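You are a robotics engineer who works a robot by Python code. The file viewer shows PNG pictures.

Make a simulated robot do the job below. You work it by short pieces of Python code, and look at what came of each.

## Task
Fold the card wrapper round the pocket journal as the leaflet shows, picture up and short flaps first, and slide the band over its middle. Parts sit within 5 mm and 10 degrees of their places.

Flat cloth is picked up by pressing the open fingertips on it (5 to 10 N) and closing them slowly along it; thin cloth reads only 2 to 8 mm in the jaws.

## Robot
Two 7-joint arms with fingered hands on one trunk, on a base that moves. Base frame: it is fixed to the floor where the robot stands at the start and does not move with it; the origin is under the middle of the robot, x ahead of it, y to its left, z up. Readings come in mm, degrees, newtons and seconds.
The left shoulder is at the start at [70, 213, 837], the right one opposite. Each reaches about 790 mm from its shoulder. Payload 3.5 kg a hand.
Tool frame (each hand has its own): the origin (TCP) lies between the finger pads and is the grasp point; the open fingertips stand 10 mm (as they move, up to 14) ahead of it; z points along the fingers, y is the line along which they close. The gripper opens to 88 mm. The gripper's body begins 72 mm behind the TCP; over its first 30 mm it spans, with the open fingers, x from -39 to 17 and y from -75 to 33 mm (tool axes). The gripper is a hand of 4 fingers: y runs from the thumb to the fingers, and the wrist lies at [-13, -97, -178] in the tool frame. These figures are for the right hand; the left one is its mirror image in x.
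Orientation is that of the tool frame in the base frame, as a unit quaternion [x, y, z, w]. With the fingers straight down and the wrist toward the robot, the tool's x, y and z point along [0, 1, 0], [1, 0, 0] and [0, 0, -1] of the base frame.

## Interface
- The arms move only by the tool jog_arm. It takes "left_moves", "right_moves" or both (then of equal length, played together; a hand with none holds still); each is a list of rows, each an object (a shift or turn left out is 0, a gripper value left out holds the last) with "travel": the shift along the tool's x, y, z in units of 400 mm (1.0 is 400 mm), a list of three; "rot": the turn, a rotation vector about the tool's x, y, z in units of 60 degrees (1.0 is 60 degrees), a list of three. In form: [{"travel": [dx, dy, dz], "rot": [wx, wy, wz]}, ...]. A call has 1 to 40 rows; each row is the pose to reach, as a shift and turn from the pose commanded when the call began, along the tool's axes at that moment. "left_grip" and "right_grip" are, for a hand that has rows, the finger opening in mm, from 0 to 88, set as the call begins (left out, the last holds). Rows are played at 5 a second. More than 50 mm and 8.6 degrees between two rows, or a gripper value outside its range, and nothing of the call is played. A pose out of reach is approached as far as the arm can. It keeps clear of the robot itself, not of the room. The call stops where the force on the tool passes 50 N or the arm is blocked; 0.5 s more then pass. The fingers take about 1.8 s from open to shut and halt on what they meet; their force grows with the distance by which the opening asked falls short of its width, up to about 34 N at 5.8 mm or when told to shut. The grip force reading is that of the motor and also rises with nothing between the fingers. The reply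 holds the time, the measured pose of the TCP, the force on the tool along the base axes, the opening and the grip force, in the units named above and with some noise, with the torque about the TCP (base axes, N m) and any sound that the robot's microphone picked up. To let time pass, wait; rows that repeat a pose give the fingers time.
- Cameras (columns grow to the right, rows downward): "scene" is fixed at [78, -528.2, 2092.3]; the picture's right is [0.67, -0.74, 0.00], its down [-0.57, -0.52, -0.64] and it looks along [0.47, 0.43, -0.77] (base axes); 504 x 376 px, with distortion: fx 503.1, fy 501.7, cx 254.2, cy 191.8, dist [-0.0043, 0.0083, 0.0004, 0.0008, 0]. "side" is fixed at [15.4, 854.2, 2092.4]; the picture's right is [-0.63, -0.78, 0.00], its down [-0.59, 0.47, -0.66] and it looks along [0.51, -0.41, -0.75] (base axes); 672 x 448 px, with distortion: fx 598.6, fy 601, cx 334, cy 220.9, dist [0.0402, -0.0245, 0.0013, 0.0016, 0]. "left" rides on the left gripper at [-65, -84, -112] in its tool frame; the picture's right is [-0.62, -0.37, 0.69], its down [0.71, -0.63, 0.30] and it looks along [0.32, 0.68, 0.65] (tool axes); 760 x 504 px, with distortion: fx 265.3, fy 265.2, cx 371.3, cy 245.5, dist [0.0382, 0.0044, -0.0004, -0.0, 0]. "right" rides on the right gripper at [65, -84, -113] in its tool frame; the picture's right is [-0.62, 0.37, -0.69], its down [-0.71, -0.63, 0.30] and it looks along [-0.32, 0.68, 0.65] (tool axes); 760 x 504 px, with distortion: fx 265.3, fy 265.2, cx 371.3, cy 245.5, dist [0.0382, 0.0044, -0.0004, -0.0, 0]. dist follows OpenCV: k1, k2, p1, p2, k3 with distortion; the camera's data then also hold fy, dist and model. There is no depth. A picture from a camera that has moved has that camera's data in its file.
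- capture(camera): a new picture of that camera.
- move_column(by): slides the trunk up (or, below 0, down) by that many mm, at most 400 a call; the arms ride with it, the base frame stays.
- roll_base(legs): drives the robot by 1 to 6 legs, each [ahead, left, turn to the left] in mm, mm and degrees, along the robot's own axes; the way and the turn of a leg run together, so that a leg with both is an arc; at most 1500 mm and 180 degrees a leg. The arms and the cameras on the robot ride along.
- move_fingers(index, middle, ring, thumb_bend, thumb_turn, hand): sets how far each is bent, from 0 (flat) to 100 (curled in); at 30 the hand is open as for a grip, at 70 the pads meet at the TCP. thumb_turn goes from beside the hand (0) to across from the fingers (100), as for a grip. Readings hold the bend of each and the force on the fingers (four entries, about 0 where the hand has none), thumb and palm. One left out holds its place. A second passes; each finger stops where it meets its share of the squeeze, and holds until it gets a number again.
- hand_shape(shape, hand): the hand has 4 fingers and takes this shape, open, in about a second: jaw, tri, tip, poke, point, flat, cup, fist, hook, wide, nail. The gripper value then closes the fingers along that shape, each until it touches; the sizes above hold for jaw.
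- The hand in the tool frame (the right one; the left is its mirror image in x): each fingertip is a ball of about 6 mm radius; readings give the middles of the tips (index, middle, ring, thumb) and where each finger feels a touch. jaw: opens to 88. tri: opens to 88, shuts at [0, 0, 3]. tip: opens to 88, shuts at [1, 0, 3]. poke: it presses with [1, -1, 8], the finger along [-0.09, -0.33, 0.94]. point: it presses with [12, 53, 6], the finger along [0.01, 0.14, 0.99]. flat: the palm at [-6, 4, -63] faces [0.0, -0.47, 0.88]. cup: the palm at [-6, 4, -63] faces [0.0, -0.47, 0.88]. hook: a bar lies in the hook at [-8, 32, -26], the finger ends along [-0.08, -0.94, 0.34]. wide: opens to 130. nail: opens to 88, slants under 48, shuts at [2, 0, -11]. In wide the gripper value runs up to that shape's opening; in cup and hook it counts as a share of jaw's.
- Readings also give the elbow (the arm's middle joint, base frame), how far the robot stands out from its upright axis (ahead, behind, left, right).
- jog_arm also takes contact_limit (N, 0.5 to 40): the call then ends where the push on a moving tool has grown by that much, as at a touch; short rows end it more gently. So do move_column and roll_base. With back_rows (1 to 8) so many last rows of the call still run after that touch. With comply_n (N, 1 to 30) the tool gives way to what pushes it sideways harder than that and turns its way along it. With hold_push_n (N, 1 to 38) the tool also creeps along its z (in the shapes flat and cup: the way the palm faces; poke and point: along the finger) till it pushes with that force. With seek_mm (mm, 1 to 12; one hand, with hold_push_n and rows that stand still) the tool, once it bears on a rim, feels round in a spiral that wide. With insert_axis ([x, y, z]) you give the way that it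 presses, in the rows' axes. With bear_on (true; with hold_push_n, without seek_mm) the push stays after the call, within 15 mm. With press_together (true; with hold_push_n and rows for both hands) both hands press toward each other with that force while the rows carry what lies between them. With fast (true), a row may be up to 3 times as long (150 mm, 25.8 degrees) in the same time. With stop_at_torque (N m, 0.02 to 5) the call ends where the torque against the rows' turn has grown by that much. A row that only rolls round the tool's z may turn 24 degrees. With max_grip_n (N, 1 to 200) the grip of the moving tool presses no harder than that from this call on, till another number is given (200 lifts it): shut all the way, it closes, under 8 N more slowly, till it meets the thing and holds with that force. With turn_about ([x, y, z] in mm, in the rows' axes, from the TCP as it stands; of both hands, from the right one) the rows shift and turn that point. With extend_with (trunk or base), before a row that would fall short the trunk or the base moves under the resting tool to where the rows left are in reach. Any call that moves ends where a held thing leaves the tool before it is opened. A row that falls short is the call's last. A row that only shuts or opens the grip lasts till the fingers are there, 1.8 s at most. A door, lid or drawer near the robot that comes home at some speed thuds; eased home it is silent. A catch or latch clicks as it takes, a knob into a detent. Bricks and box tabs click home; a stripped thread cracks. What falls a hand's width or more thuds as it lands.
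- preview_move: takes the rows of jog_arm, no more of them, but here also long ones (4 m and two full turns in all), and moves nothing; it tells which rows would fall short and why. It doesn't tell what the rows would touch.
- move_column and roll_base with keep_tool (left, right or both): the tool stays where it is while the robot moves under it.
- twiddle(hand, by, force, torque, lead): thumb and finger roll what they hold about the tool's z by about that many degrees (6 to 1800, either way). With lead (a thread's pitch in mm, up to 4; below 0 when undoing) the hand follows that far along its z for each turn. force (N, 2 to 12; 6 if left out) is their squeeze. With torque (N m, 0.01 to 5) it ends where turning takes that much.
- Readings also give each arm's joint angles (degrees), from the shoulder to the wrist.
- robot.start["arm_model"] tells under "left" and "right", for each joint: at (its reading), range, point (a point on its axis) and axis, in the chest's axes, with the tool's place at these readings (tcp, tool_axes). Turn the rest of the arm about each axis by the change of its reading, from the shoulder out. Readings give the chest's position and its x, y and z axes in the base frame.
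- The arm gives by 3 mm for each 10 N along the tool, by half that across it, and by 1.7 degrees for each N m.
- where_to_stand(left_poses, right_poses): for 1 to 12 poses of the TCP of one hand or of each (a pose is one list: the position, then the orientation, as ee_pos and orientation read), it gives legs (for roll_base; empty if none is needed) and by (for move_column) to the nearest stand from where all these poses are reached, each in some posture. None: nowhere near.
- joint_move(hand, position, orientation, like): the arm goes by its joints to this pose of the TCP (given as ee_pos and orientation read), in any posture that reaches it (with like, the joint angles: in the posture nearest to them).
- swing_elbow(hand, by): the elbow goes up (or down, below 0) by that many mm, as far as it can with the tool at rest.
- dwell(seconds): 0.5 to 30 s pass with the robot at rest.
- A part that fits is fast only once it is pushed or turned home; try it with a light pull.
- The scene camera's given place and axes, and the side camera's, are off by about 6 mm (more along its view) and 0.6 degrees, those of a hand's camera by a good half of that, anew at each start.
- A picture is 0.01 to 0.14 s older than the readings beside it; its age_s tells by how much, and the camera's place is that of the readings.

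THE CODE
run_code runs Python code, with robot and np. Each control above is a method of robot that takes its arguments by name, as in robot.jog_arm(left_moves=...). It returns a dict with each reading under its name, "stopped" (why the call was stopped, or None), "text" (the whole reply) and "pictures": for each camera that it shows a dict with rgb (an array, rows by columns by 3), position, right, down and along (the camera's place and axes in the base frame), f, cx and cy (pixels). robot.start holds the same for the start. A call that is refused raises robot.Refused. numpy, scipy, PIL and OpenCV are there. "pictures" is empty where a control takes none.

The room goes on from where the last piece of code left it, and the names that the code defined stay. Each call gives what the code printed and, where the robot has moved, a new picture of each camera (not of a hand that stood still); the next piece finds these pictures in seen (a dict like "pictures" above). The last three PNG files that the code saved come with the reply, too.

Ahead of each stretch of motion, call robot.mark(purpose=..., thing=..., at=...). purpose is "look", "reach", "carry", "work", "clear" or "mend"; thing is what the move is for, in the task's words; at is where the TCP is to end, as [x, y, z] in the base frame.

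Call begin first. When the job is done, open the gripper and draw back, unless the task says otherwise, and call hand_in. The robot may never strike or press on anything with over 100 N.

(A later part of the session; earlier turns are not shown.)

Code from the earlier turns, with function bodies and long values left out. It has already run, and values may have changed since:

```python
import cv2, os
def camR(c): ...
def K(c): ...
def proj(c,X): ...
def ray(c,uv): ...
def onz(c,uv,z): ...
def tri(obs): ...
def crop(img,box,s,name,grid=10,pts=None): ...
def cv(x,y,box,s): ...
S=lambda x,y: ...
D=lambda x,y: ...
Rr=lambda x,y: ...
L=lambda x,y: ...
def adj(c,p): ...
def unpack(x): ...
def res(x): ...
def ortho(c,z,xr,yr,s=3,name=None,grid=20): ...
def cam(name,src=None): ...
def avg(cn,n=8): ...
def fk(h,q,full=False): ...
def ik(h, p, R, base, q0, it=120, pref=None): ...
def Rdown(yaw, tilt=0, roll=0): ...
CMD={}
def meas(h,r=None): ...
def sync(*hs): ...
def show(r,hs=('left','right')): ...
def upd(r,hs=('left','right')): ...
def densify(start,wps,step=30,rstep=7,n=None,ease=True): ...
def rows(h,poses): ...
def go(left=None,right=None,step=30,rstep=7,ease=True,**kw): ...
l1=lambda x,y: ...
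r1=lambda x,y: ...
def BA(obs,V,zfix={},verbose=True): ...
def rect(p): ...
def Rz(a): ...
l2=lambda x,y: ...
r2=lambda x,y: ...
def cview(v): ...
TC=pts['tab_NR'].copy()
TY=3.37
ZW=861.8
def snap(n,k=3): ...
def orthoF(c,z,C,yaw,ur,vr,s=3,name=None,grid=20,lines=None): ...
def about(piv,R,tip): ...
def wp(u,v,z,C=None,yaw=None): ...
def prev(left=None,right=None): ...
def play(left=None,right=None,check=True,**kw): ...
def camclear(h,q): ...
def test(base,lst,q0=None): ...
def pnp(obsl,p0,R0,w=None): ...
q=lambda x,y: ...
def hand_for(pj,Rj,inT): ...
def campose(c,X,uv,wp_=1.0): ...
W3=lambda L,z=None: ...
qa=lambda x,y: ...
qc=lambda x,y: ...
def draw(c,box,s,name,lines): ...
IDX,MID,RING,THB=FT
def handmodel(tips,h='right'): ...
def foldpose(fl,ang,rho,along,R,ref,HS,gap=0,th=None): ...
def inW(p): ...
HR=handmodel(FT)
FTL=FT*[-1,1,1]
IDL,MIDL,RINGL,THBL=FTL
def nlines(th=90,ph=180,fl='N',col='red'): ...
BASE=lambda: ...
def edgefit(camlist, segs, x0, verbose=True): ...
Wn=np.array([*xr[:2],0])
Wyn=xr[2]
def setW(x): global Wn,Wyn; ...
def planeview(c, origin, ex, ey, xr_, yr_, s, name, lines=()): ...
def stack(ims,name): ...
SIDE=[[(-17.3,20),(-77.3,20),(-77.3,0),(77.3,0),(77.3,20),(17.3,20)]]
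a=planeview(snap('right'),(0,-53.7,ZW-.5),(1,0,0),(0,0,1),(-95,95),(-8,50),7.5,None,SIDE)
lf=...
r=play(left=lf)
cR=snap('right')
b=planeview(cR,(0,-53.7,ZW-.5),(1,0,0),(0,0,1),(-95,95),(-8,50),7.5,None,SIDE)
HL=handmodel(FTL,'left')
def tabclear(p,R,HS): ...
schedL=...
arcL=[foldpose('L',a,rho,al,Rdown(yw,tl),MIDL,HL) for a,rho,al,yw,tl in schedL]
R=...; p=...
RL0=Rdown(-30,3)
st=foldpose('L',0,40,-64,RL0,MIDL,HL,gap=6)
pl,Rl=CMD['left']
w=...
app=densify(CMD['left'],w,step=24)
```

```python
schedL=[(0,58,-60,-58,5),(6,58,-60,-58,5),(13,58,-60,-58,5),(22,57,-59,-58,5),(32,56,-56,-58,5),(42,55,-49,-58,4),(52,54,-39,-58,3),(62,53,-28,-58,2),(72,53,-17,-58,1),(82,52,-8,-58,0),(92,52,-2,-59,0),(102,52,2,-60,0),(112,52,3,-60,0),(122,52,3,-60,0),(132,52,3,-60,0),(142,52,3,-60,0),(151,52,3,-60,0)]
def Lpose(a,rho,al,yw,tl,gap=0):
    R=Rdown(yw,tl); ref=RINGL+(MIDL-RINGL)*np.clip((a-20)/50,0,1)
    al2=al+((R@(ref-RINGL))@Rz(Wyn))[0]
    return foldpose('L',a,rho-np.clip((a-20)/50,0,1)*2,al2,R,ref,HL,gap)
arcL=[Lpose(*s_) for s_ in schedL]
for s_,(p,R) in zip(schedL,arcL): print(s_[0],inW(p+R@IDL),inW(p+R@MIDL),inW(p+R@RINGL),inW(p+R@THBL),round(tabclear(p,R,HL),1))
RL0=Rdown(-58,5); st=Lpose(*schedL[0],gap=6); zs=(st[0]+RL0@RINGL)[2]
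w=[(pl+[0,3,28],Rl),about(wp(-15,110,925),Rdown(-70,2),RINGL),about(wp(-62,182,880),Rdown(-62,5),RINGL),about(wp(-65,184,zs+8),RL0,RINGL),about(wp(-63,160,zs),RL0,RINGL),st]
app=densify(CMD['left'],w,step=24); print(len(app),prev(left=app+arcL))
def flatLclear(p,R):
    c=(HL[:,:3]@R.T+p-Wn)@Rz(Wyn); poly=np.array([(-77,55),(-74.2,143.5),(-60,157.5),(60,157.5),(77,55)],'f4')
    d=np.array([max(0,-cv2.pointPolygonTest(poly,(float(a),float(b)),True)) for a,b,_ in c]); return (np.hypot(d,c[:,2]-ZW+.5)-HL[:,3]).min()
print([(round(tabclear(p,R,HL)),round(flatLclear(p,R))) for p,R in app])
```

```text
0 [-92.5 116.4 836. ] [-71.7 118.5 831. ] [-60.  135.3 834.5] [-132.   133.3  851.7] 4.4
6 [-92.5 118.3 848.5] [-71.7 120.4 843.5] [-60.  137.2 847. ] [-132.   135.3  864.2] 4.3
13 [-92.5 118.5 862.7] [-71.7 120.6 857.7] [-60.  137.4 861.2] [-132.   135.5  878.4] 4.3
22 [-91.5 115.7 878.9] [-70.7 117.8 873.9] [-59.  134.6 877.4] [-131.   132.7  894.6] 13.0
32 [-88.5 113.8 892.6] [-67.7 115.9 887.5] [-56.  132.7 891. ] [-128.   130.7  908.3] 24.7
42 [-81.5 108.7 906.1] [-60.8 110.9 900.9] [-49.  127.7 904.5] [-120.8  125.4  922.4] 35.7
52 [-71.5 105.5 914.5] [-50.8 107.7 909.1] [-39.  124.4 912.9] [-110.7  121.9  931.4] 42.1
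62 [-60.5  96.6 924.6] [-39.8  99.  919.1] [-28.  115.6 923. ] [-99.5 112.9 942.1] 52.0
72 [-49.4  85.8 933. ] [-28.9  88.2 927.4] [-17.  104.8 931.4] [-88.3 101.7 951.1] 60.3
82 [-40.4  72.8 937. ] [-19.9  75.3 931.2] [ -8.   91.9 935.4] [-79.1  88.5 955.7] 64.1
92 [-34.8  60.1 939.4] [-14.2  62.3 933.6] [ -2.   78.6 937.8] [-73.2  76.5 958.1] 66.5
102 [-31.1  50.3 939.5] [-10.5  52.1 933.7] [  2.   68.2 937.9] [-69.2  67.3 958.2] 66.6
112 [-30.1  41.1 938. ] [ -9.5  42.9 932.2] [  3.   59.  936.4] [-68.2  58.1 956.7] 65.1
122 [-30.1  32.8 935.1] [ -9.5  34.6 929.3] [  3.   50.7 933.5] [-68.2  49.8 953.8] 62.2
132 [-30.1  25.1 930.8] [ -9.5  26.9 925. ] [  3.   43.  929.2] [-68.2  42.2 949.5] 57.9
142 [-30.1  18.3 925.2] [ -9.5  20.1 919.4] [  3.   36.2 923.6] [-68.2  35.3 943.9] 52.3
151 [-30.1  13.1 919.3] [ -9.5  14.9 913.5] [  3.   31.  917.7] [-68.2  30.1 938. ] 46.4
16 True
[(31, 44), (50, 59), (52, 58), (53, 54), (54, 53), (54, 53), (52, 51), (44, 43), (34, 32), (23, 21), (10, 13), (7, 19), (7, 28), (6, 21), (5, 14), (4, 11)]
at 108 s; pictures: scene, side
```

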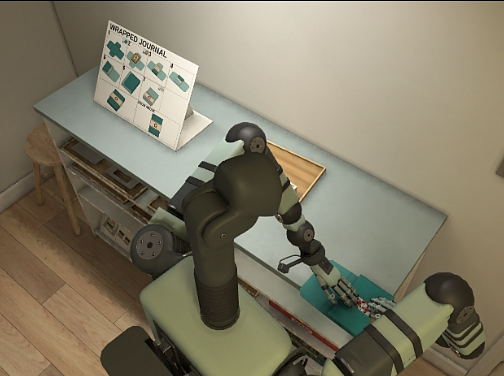

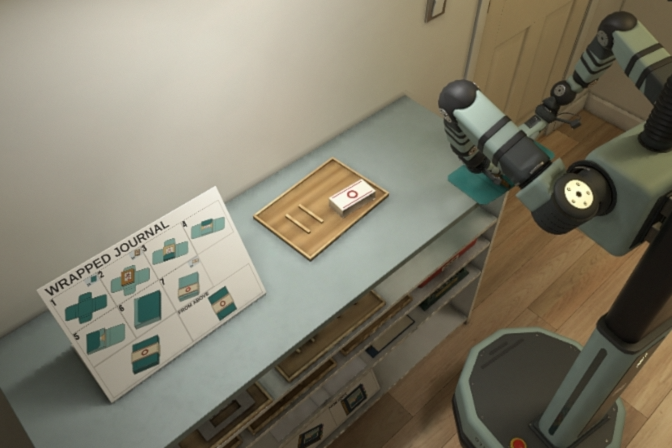

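```python
schedL[:4]=[(0,57,-62,-58,5),(6,57,-62,-58,5),(13,57,-61.5,-58,5),(22,56.5,-60,-58,5)]
arcL=[Lpose(*s_) for s_ in schedL]; st=Lpose(*schedL[0],gap=3); zs=(st[0]+RL0@RINGL)[2]
w=[(pl+[0,3,28],Rl),about(wp(-20,110,925),Rdown(-70,2),RINGL),about(wp(-68,182,882),Rdown(-62,5),RINGL),about(wp(-69,182,zs+8),RL0,RINGL),about(wp(-65,160,zs),RL0,RINGL),st]
app=densify(CMD['left'],w,step=22); print([(round(tabclear(p,R,HL)),round(flatLclear(p,R))) for p,R in app])
robot.mark(purpose='reach',thing='left long flap',at=st[0].round().tolist())
r=play(left=app); print(meas('left')[0]-st[0],r['right_contact_force'],r['right_finger forces'])
cL=snap('left'); cR=snap('right')
planeview(cR,(0,-53.7,ZW-.5),(1,0,0),(0,0,1),(-95,95),(-8,70),7.5,'a.png',SIDE)
draw(cR,(240,0,500,300),4,'b.png',nlines()+nlines(90,180,'F')+BASE())
```

```text
[(31, 44), (48, 58), (52, 59), (53, 55), (53, 53), (54, 53), (54, 53), (49, 49), (42, 40), (34, 30), (24, 23), (14, 16), (12, 21), (10, 26), (8, 18), (7, 11), (6, 9)]
t 111.9 stopped None base [275.7, -219.3, -4.7] chest [278.4, -221.0, 1211.0]
  left [586.1, -146.7, 804.6] F [1.0, -0.9, -0.3] M [0.01, -0.03, 0.0] w 80.7 g 0.1 ff [0.1, 0.1, 0.1, 0.0, 0.0, 0.0] q [  91.   36.   18.  131.  -29.   38. -108.]
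  > right_touch: [-, [-8.6, 88.8, -12.2], [-28.3, 82.3, -14.5], -]
[-0.7  3.3  0.2] [0.3, -0.5, 7.5] [0.0, 6.8, 0.7, 0.0, 0.2, 0.0]
at 112 s; pictures: scene, left, side, a.png, b.png
```

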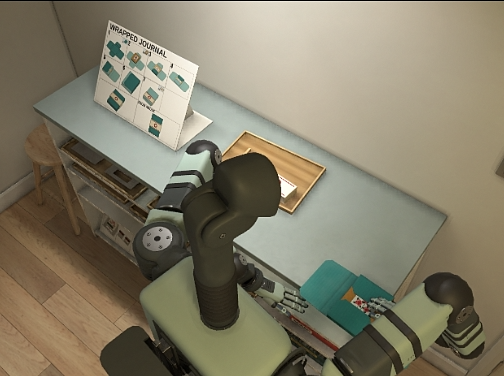

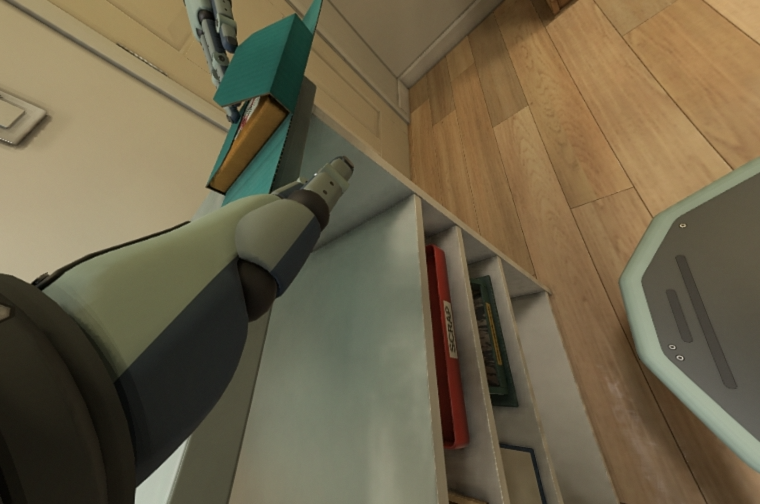

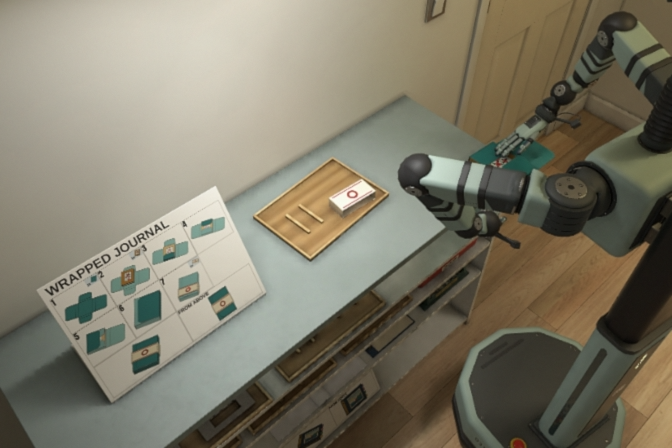

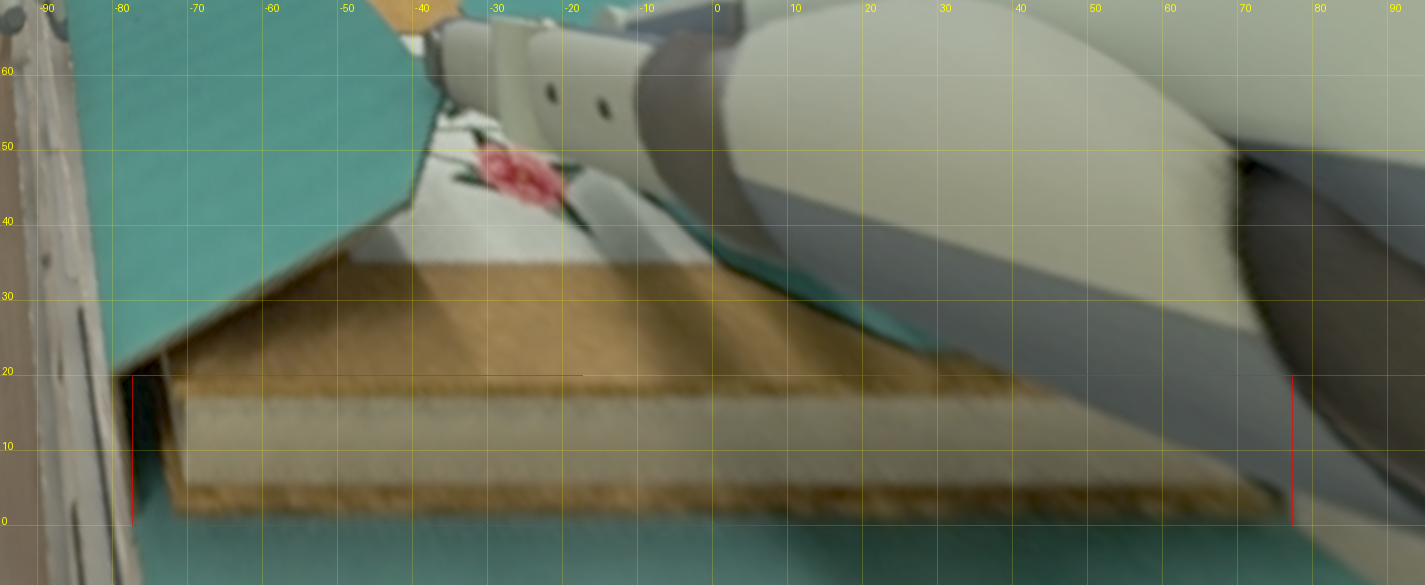

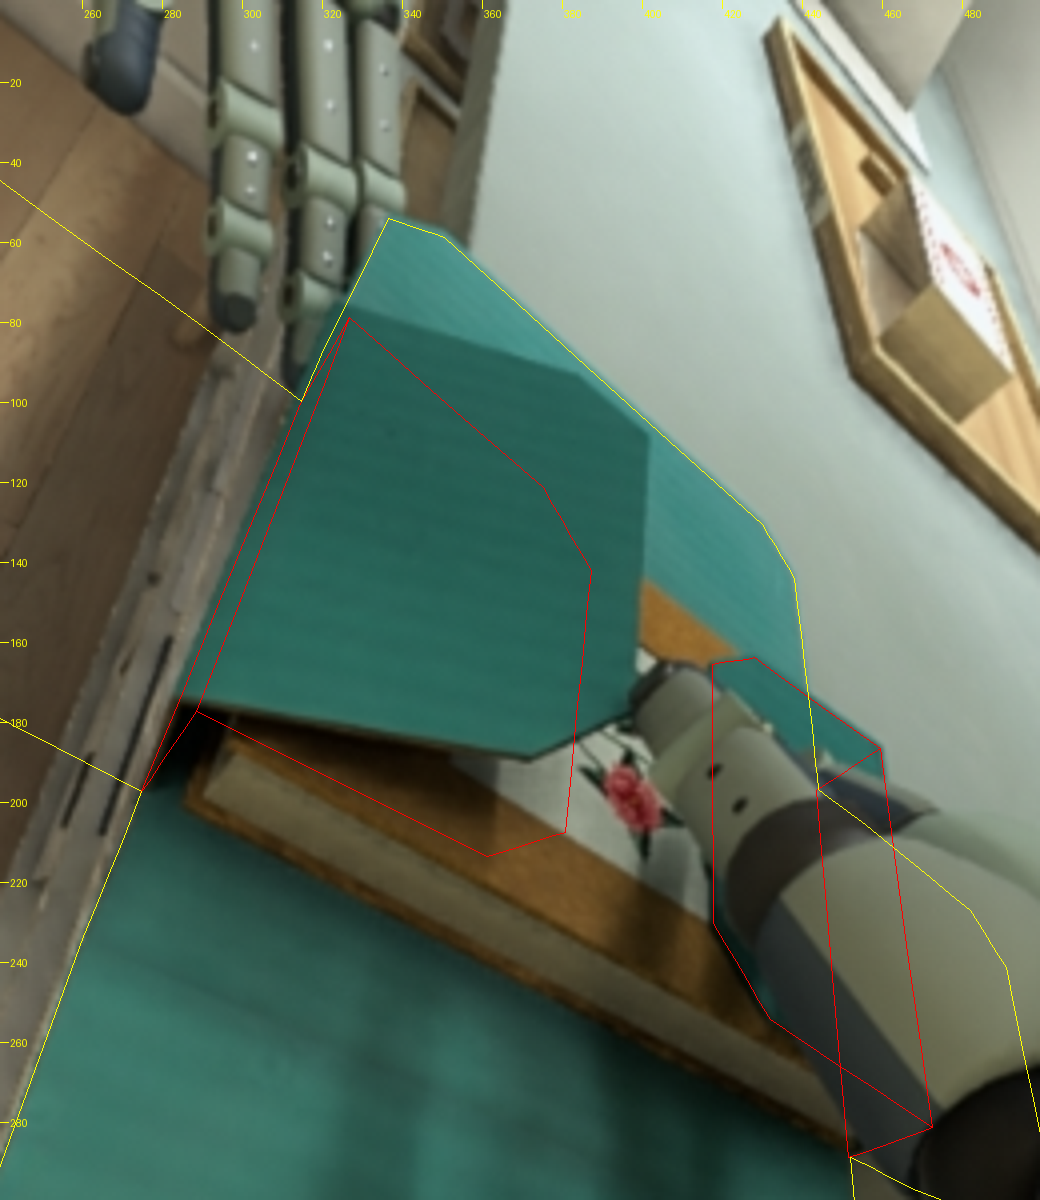

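```python
robot.mark(purpose='work',thing='left long flap',at=arcL[-1][0].round().tolist())
r=play(left=arcL[:12]); print(meas('left')[0]-arcL[11][0],r['right_contact_force'],r['right_finger forces'])
cR=snap('right')
draw(cR,(240,0,520,300),3.5,'a.png',nlines()+nlines(90,102,'L')+BASE())
if not r['stopped'] and max(r['left_finger forces'])>0.4:
    r=play(left=arcL[12:15]+[arcL[14]],contact_limit=5); print(meas('left')[0]-arcL[14][0],r['right_contact_force'],r['right_finger forces'])
    cR=snap('right'); cL=snap('left')
    draw(cR,(240,0,520,300),3.5,'b.png',nlines()+nlines(90,132,'L')+BASE())
    draw(cL,(240,60,520,400),3,'c.png',nlines()+nlines(90,132,'L')+BASE())
```

```text
t 114.8 stopped None base [275.7, -219.3, -4.7] chest [279.2, -222.0, 1212.0]
  left [651.0, -210.4, 915.9] F [-0.3, 0.9, -0.5] M [0.02, 0.01, 0.07] w 0.1 g 0.0 ff [1.1, 0.0, 0.0, 0.0, 0.1, 0.1] q [124.  14.  26. 131.  -0.  24. -56.]
  > left_touch: [[-13.0, 88.3, -21.3], -, -, -]
  > right_touch: [-, [-8.7, 89.2, -12.7], [-28.6, 81.8, -16.4], -]
[-1.3  1.1 -2. ] [0.3, -0.7, 8.9] [0.0, 6.3, 2.5, 0.1, 0.0, 0.1]
t 116.6 stopped None base [275.7, -219.4, -4.7] chest [279.2, -222.0, 1212.0]
  left [652.0, -235.0, 908.2] F [0.4, 0.8, 0.2] M [-0.06, -0.03, 0.02] w 0.1 g 0.0 ff [0.0, 1.0, 0.0, 0.0, 0.0, 0.0] q [122.   9.  29. 128.   1.  26. -52.]
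  > left_touch: [-, [6.2, 95.1, -14.6], -, -]
  > right_touch: [-, [-8.4, 89.3, -12.9], [-27.9, 82.7, -15.8], -]
[-1.5  1.6 -1. ] [0.7, -1.3, 7.8] [0.0, 7.1, 0.5, 0.0, 0.0, 0.1]
at 117 s; pictures: scene, left, side, a.png, b.png, c.png
```

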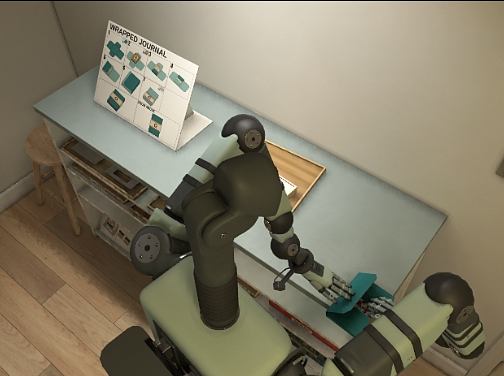

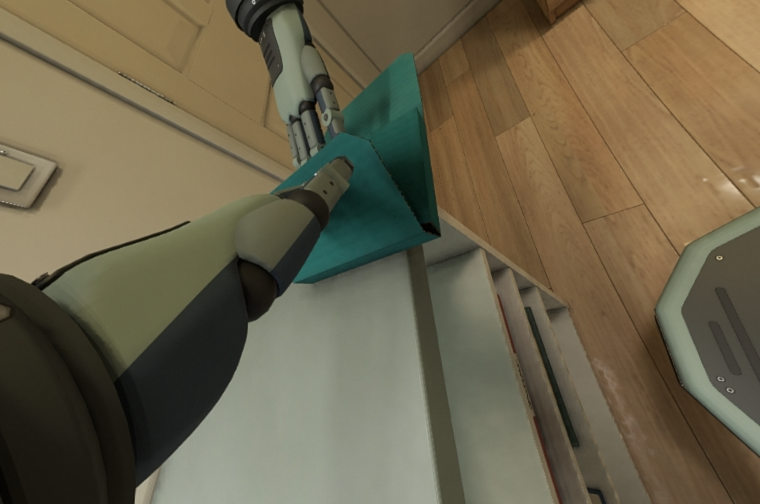

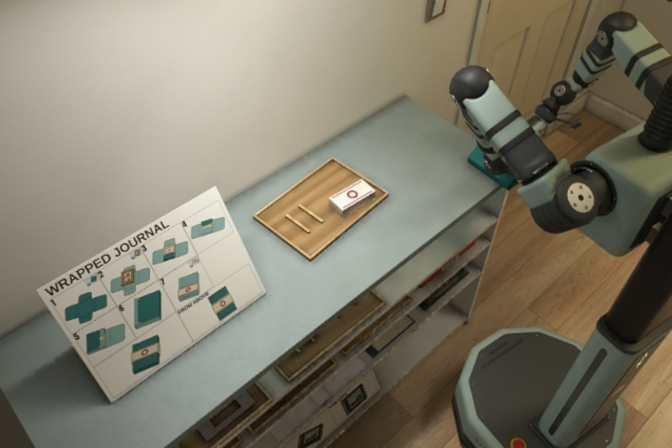

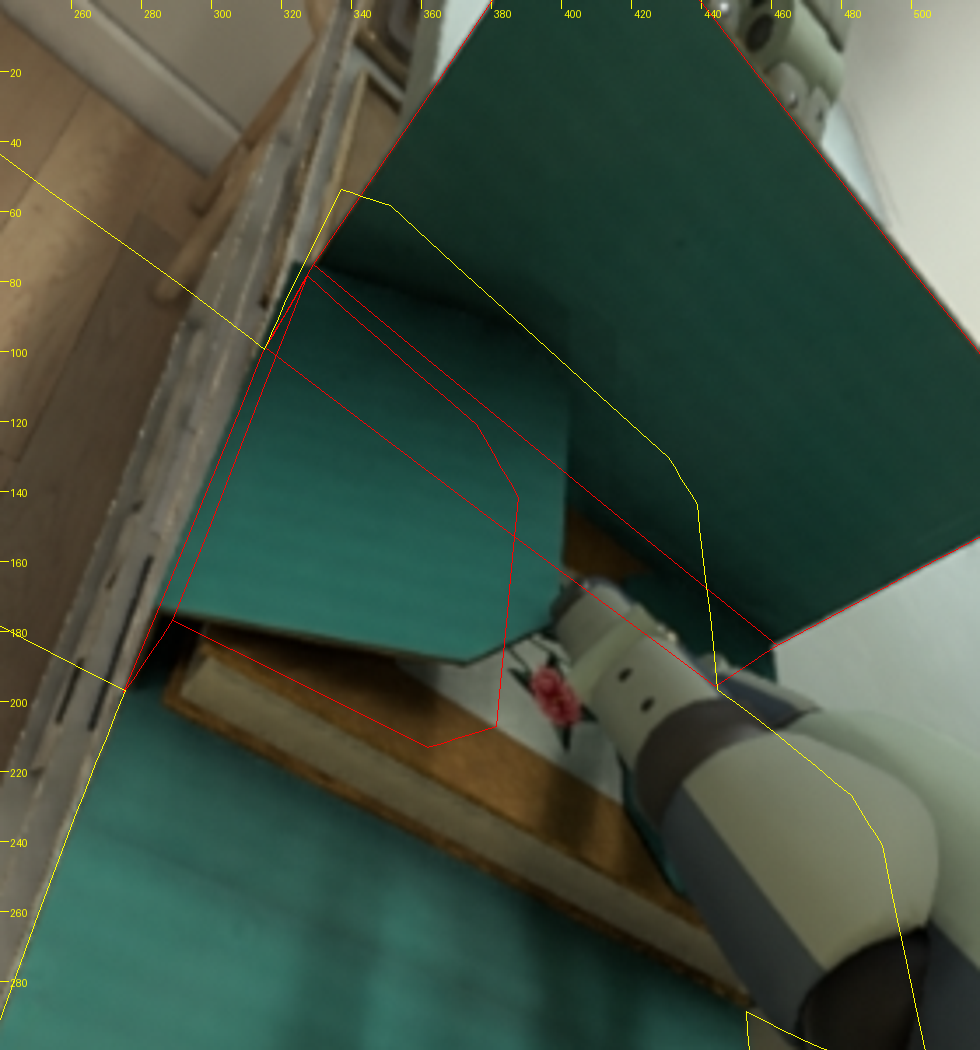

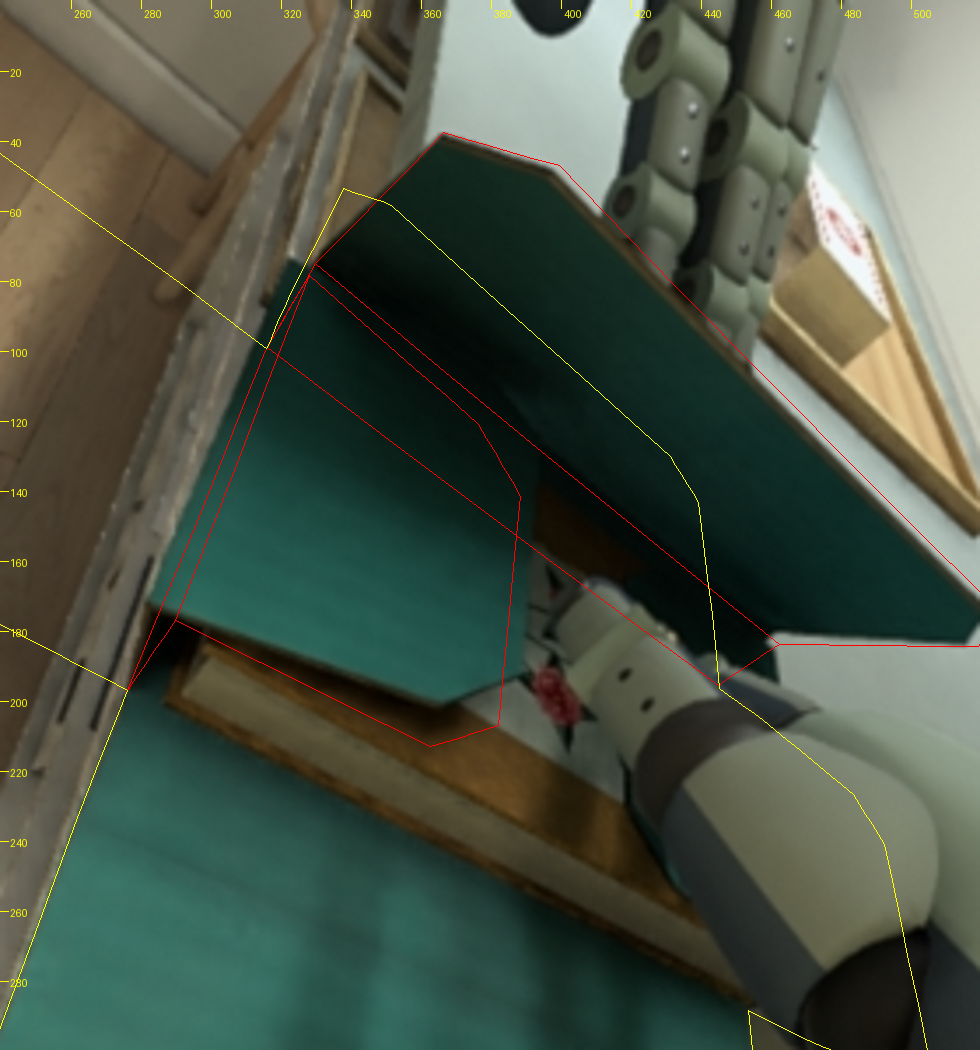

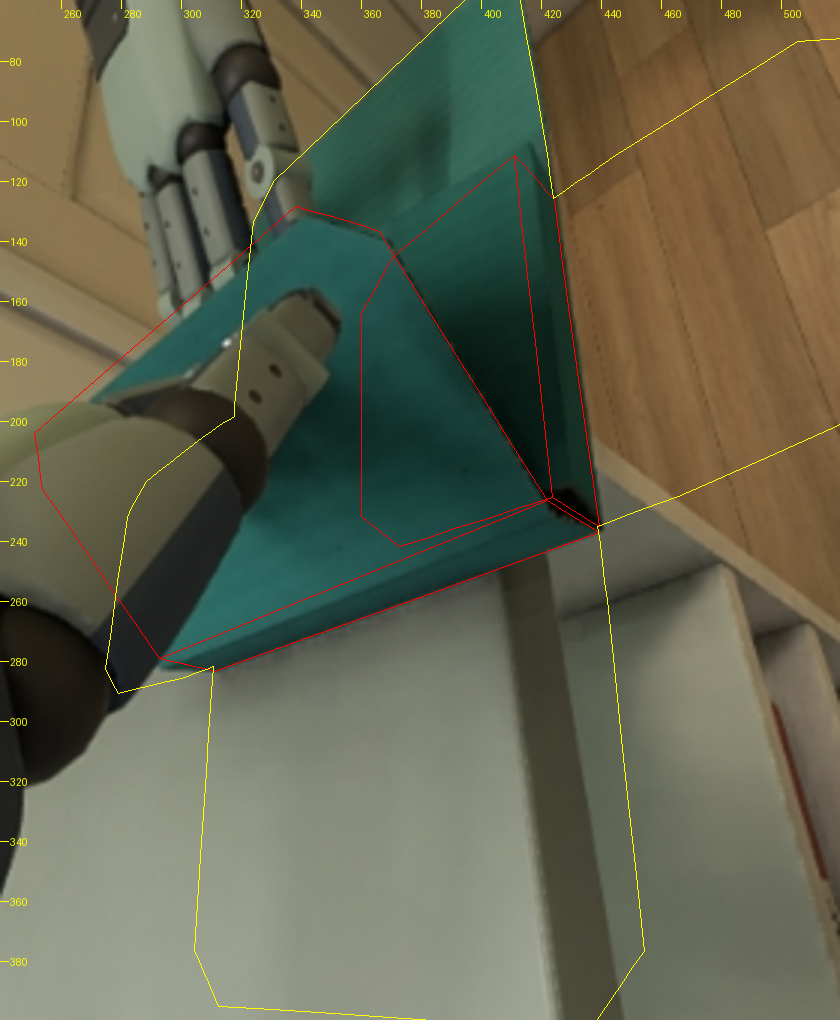

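```python
RL1=Rdown(-62,0,-3); pr,Rr_=CMD['right']; V_=Rz(Wyn)@[0,1,0]
lf=[foldpose('L',a,rho,al,RL1,MIDL,HL) for a,rho,al in((138,50,-2),(144,49,7),(150,48,15),(155,47,21),(159,46,24),(162,45,25),(165,44,25),(168,43,25),(171,42,25),(174,41,25))]
RF1=Rdown(80,0,0)
w=[(pr+[0,0,6]-V_*2,Rr_),(pr+[0,0,12]-V_*28,Rr_),(pr+[3,0,20]-V_*62,Rdown(74,0,4))]
rt=[(pr,Rr_)]*3+densify((pr,Rr_),w,n=7)
r=play(left=lf,right=rt)
p,R=CMD['left']; tip=p+R@MIDL; print(inW(tip))
r=play(left=[about(np.r_[tip[:2],z],RL1,MIDL) for z in (893,891,889.5,888,886.5,885.3,884.2,883.2,882.2,881.2)],contact_limit=7); p,R=meas('left'); print([inW(p+R@np.array(t)) for t in r['left_fingertips']])
cR=snap('right'); cL=snap('left')
planeview(cR,(0,-53.7,ZW-.5),(1,0,0),(0,0,1),(-95,95),(-8,50),7.5,'a.png',SIDE)
draw(cR,(220,0,520,330),3.3,'b.png',nlines()+nlines(90,180,'L')+BASE())
draw(cL,(240,60,520,400),3,'c.png',nlines()+nlines(90,180,'L')+BASE())
```

```text
t 119.1 stopped None base [275.7, -219.4, -4.7] chest [280.2, -221.5, 1212.6]
  left [690.0, -246.9, 876.3] F [0.6, -0.7, 1.5] M [-0.09, -0.06, 0.01] w 0.1 g 0.1 ff [0.1, 1.1, 0.0, 0.0, 0.0, 0.0] q [114.  10.  28. 116.  -3.  17. -58.]
  right [707.1, -491.5, 886.4] F [1.0, -0.7, -0.3] M [0.02, 0.05, 0.0] w 0.0 g 0.0 ff [0.0, 0.1, 0.0, 0.0, 0.0, 0.0] q [114.  11. -24.  93. -57. -20. -76.]
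  > left_touch: [-, [9.7, 88.4, -10.1], -, -]
[ 25.   15.2 894.3]
t 121.9 stopped stopped in row 10 (left hand): the force on the tool changed by as much as was asked; the commanded pose now lies on the row's line, as far along as the tool got base [275.7, -219.4, -4.7] chest [279.5, -222.0, 1212.2]
  left [690.0, -248.0, 869.3] F [0.1, -0.4, 5.5] M [-0.34, -0.27, -0.02] w 0.1 g 0.0 ff [0.0, 4.5, 0.5, 0.0, 0.1, 0.1] q [112.  10.  28. 115.  -4.  18. -60.]
  > left_touch: [-, [9.0, 89.6, -13.0], [27.5, 81.3, -13.9], -]
[array([  4.2,  13.5, 892.1]), array([ 24.3,  14.9, 886.4]), array([ 37.2,  30. , 887.2]), array([-31.6,  33.3, 910.4])]
at 122 s; pictures: scene, right, left, side, a.png, b.png, c.png
```

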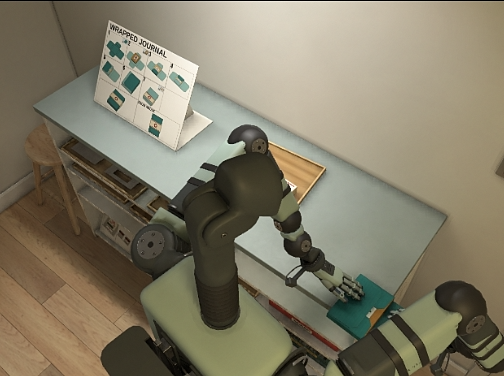

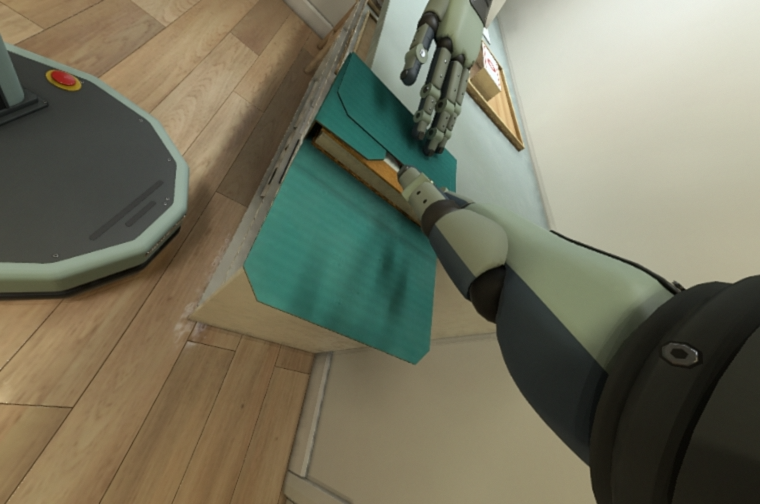

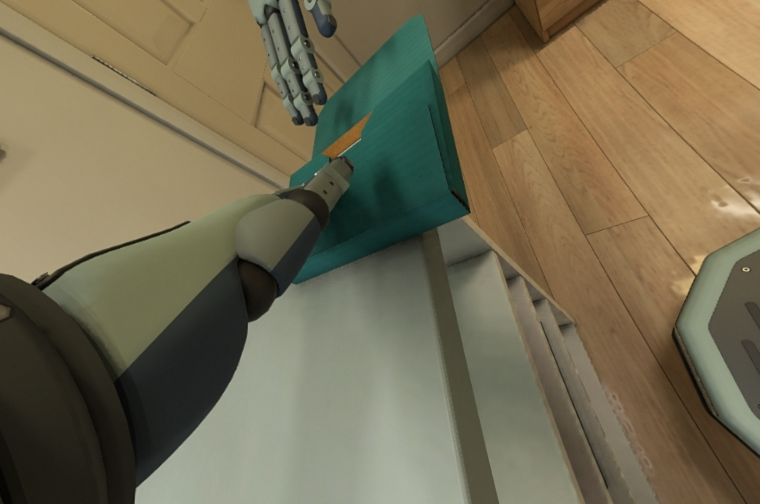

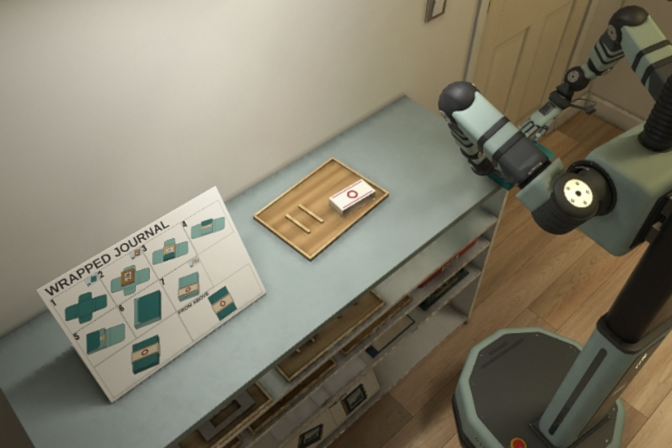

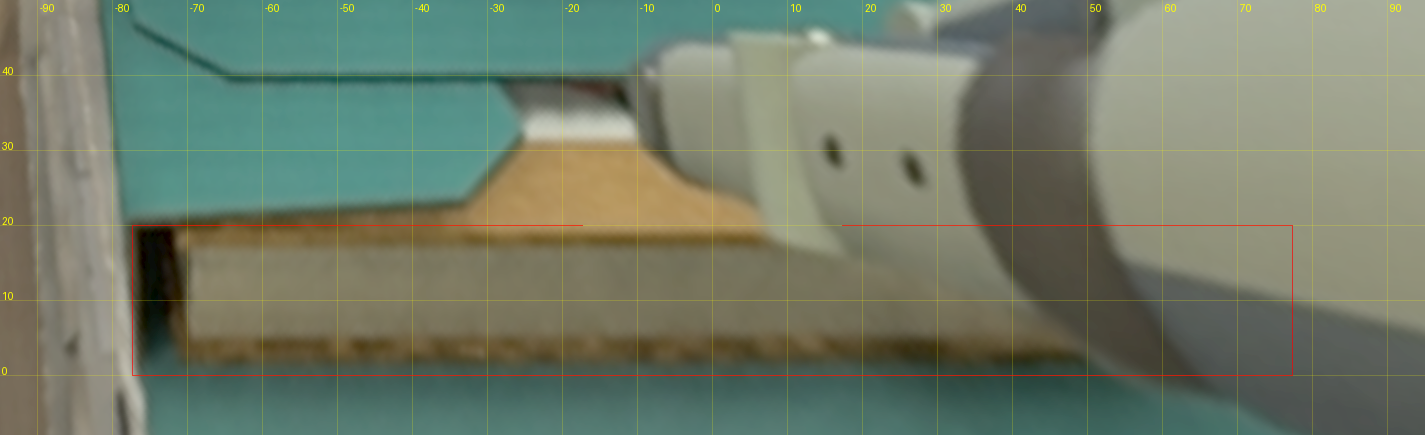

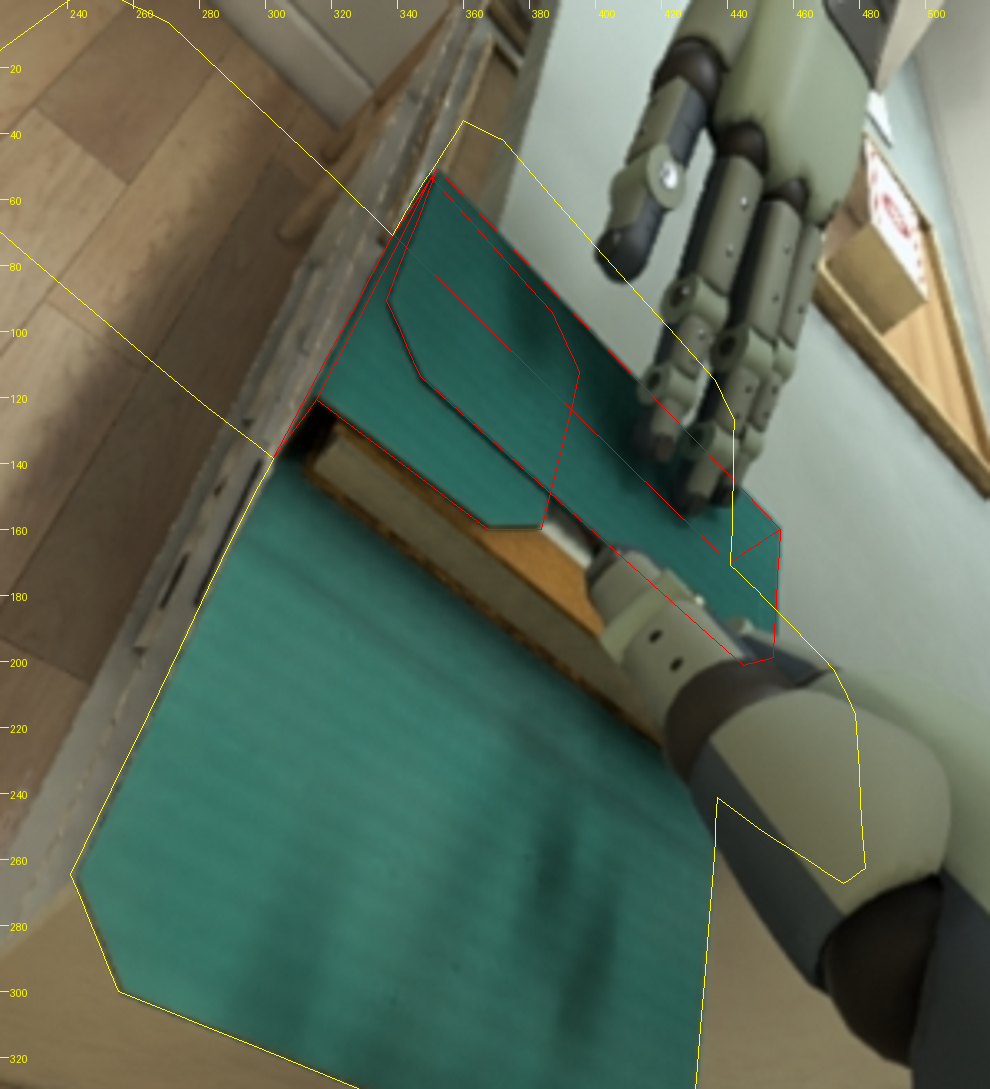

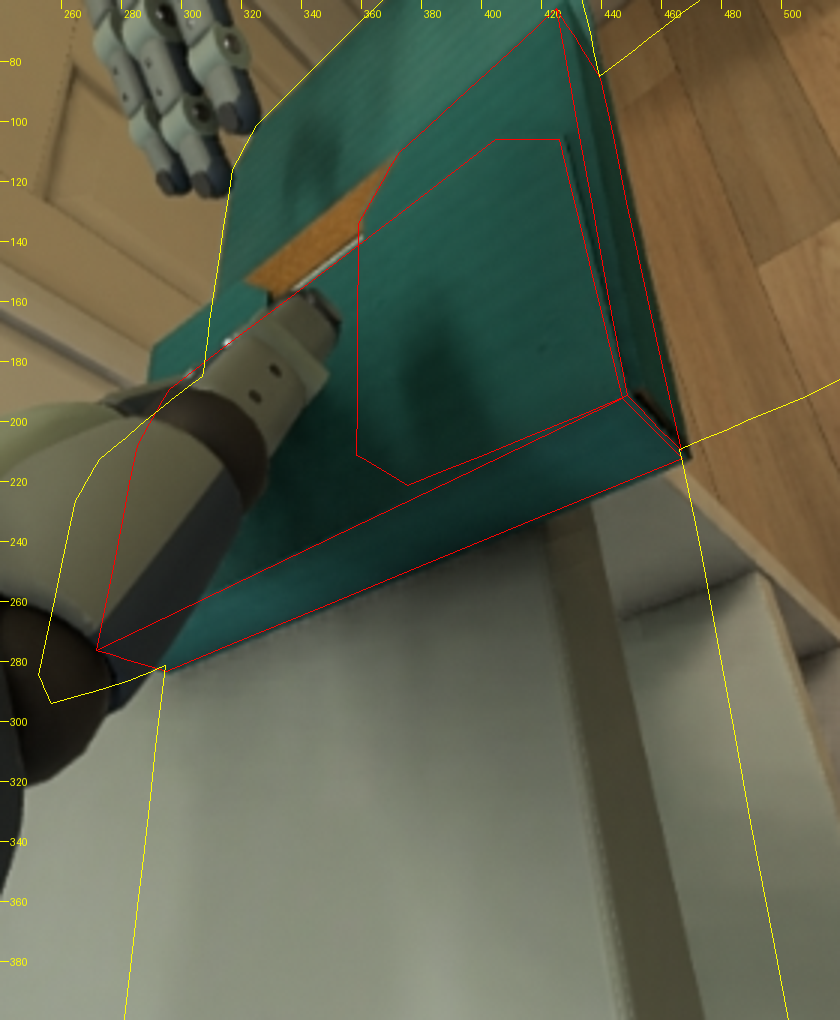

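```python
setW([715,-336.8,0.5])
THB2=np.array([-3,-66,-8.]); HR2=HR[:120]
schedR=[(0,74,42,60,4),(7,73,42,60,4),(15,72,42,60,4),(25,70,42,60,4),(36,68,42,61,3),(47,66,43,63,2),(58,64,44,66,1),(69,62,46,69,0),(80,61,48,72,0),(91,60,50,75,0),(102,59,52,78,0),(113,58,54,81,0),(124,58,56,83,0),(134,58,58,85,0),(142,58,59,86,0)]
arcR=[foldpose('R',a,rho,al,Rdown(yw,tl),MID,HR2) for a,rho,al,yw,tl in schedR]
for s_,(p,R) in zip(schedR,arcR): print(s_[0],inW(p+R@IDX),inW(p+R@MID),inW(p+R@THB2))
RR0=Rdown(60,4); st=foldpose('R',0,74,42,RR0,MID,HR2,gap=6); zs=(st[0]+RR0@MID)[2]
w1=[about(wp(32,-160,890),Rdown(64,2),MID),about(wp(28,-192,868),RR0,MID)]
w2=[about(wp(28,-190,zs+6),RR0,MID),about(wp(35,-170,zs),RR0,MID),st]
a1=densify(CMD['right'],w1,step=24); a2=densify(w1[-1],w2,step=16)
print(prev(right=a1+a2+arcR))
robot.mark(purpose='reach',thing='right long flap',at=st[0].round().tolist())
r=play(right=a1)
r=upd(robot.move_fingers(thumb_bend=5,thumb_turn=100,hand='right'),['right'])
r=play(right=a2); print(r['right_fingertips'],r['right_bend'],meas('right')[0]-st[0],r['left_contact_force'])
```

```text
0 [  21.2 -151.8  834.7] [  42.  -153.6  829.5] [ -41.5 -284.3  810.9]
7 [  21.2 -153.4  851.2] [  42.  -155.2  846. ] [ -41.5 -285.9  827.3]
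15 [  21.2 -152.5  869.2] [  42.  -154.3  864. ] [ -41.5 -285.   845.4]
25 [  21.2 -146.7  889.8] [  42.  -148.5  884.6] [ -41.5 -279.2  866. ]
36 [  21.3 -136.3  910.1] [  42.  -137.8  904.7] [ -39.3 -270.2  888.8]
47 [  22.3 -124.2  925.2] [  43.  -125.1  919.7] [ -33.8 -260.4  906.5]
58 [  23.3 -110.4  936.7] [  44.  -110.3  931. ] [ -25.7 -249.7  920.5]
69 [ 25.4 -94.7 944.9] [ 46.  -93.5 939.1] [ -16.3 -236.5  931.3]
80 [ 27.4 -79.  949.9] [ 48.  -76.8 944.1] [  -6.8 -222.9  936.3]
91 [ 29.6 -64.3 951.5] [ 50.  -61.1 945.7] [   2.9 -209.8  937.9]
102 [ 31.8 -54.  950.5] [ 52.  -49.7 944.7] [  12.8 -200.7  936.9]
113 [ 34.  -44.3 947.4] [ 54.  -38.9 941.6] [  22.7 -191.7  933.8]
124 [ 36.2 -34.6 943.3] [ 56.  -28.5 937.5] [  30.1 -182.3  929.7]
134 [ 38.5 -26.7 937.8] [ 58.  -19.9 932. ] [  37.5 -174.5  924.2]
142 [ 39.6 -20.9 932.5] [ 59.  -13.8 926.7] [  41.2 -168.8  918.9]
True
t 123.8 stopped None base [275.7, -219.3, -4.7] chest [279.4, -222.4, 1212.3]
  right [692.8, -601.7, 846.7] F [0.3, 0.8, -0.2] M [0.03, 0.03, 0.02] w 0.0 g 0.1 ff [0.0, 0.0, 0.1, 0.1, 0.0, 0.1] q [106.  30. -26.  84. -61. -17. -80.]
  > left_touch: [-, [9.2, 88.7, -13.7], -, -]
t 125.1 stopped None base [275.7, -219.3, -4.7] chest [279.1, -222.4, 1212.3]
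  right [692.8, -601.7, 846.7] F [-0.1, -1.1, -0.1] M [0.0, 0.01, 0.03] w 130.0 g 0.0 ff [0.0, 0.0, 0.0, 0.0, 0.1, 0.0] q [106.  30. -26.  84. -61. -17. -80.]
  > left_touch: [-, [8.7, 89.2, -12.1], -, -]
t 126.8 stopped None base [275.7, -219.3, -4.7] chest [279.4, -222.2, 1212.2]
  right [705.9, -564.4, 802.1] F [1.2, -0.8, 0.4] M [-0.03, 0.03, -0.05] w 131.3 g 0.1 ff [0.0, 0.1, 0.1, 0.0, 0.0, 0.1] q [ 98.  26. -19.  81. -57. -12. -79.]
  > left_touch: [-, [9.5, 88.6, -12.9], -, -]
[[9.8, 80.9, -20.7], [-9.2, 89.0, -16.6], [-27.0, 81.7, -20.2], [2.0, -64.1, -5.2]] [0.0, 0.0, 0.0, 8.0, 96.0] [-0.7 -2.   0.6] [0.2, 0.7, 5.8]
at 127 s; pictures: scene, right, side
```

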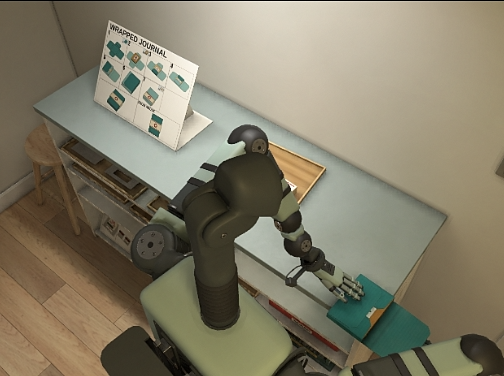

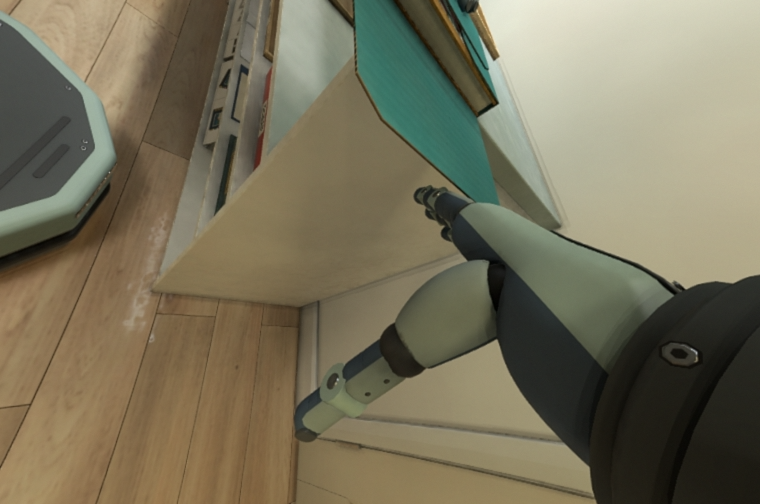

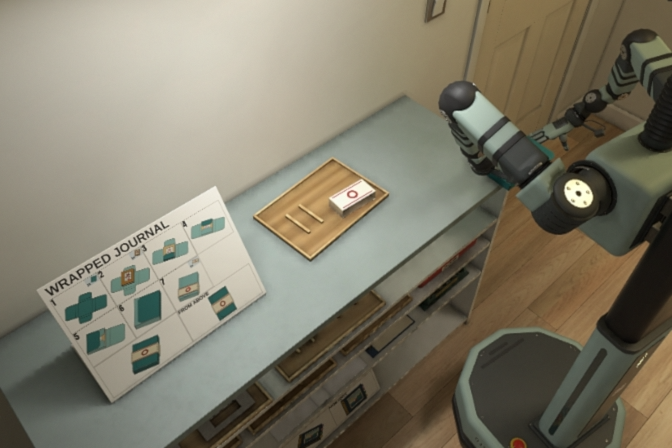

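```python
cR=snap('right')
planeview(cR,(0,-53.7,ZW-.5),(1,0,0),(0,0,1),(-15,95),(-8,40),9,'a.png',SIDE)
robot.mark(purpose='work',thing='right long flap',at=arcR[-1][0].round().tolist())
r=play(right=arcR); print(meas('right')[0]-arcR[-1][0],r['left_contact_force'],r['left_finger forces'])
cR=snap('right'); cL=snap('left')
draw(cR,(220,0,520,330),3.3,'b.png',nlines()+nlines(90,142,'R'))
draw(cL,(240,20,520,340),3,'c.png',nlines(90,142,'R')+nlines(90,180,'L'))
```

```text
t 130.3 stopped None base [275.7, -219.3, -4.7] chest [279.8, -221.8, 1212.3]
  right [760.3, -438.2, 907.2] F [-0.1, -0.9, -0.1] M [0.04, 0.02, 0.02] w 131.0 g 0.2 ff [0.0, 0.7, 0.0, 0.0, 0.0, 0.1] q [114.   5. -17.  82. -57. -27. -74.]
  > left_touch: [-, [9.2, 88.8, -13.8], -, -]
  > right_touch: [-, [-7.1, 91.3, -12.0], -, -]
[ 1.   0.9 -3.7] [-0.5, -0.6, 6.3] [0.0, 5.9, 0.0, 0.0, 0.0, 0.0]
at 130 s; pictures: scene, right, side, a.png, b.png, c.png
```

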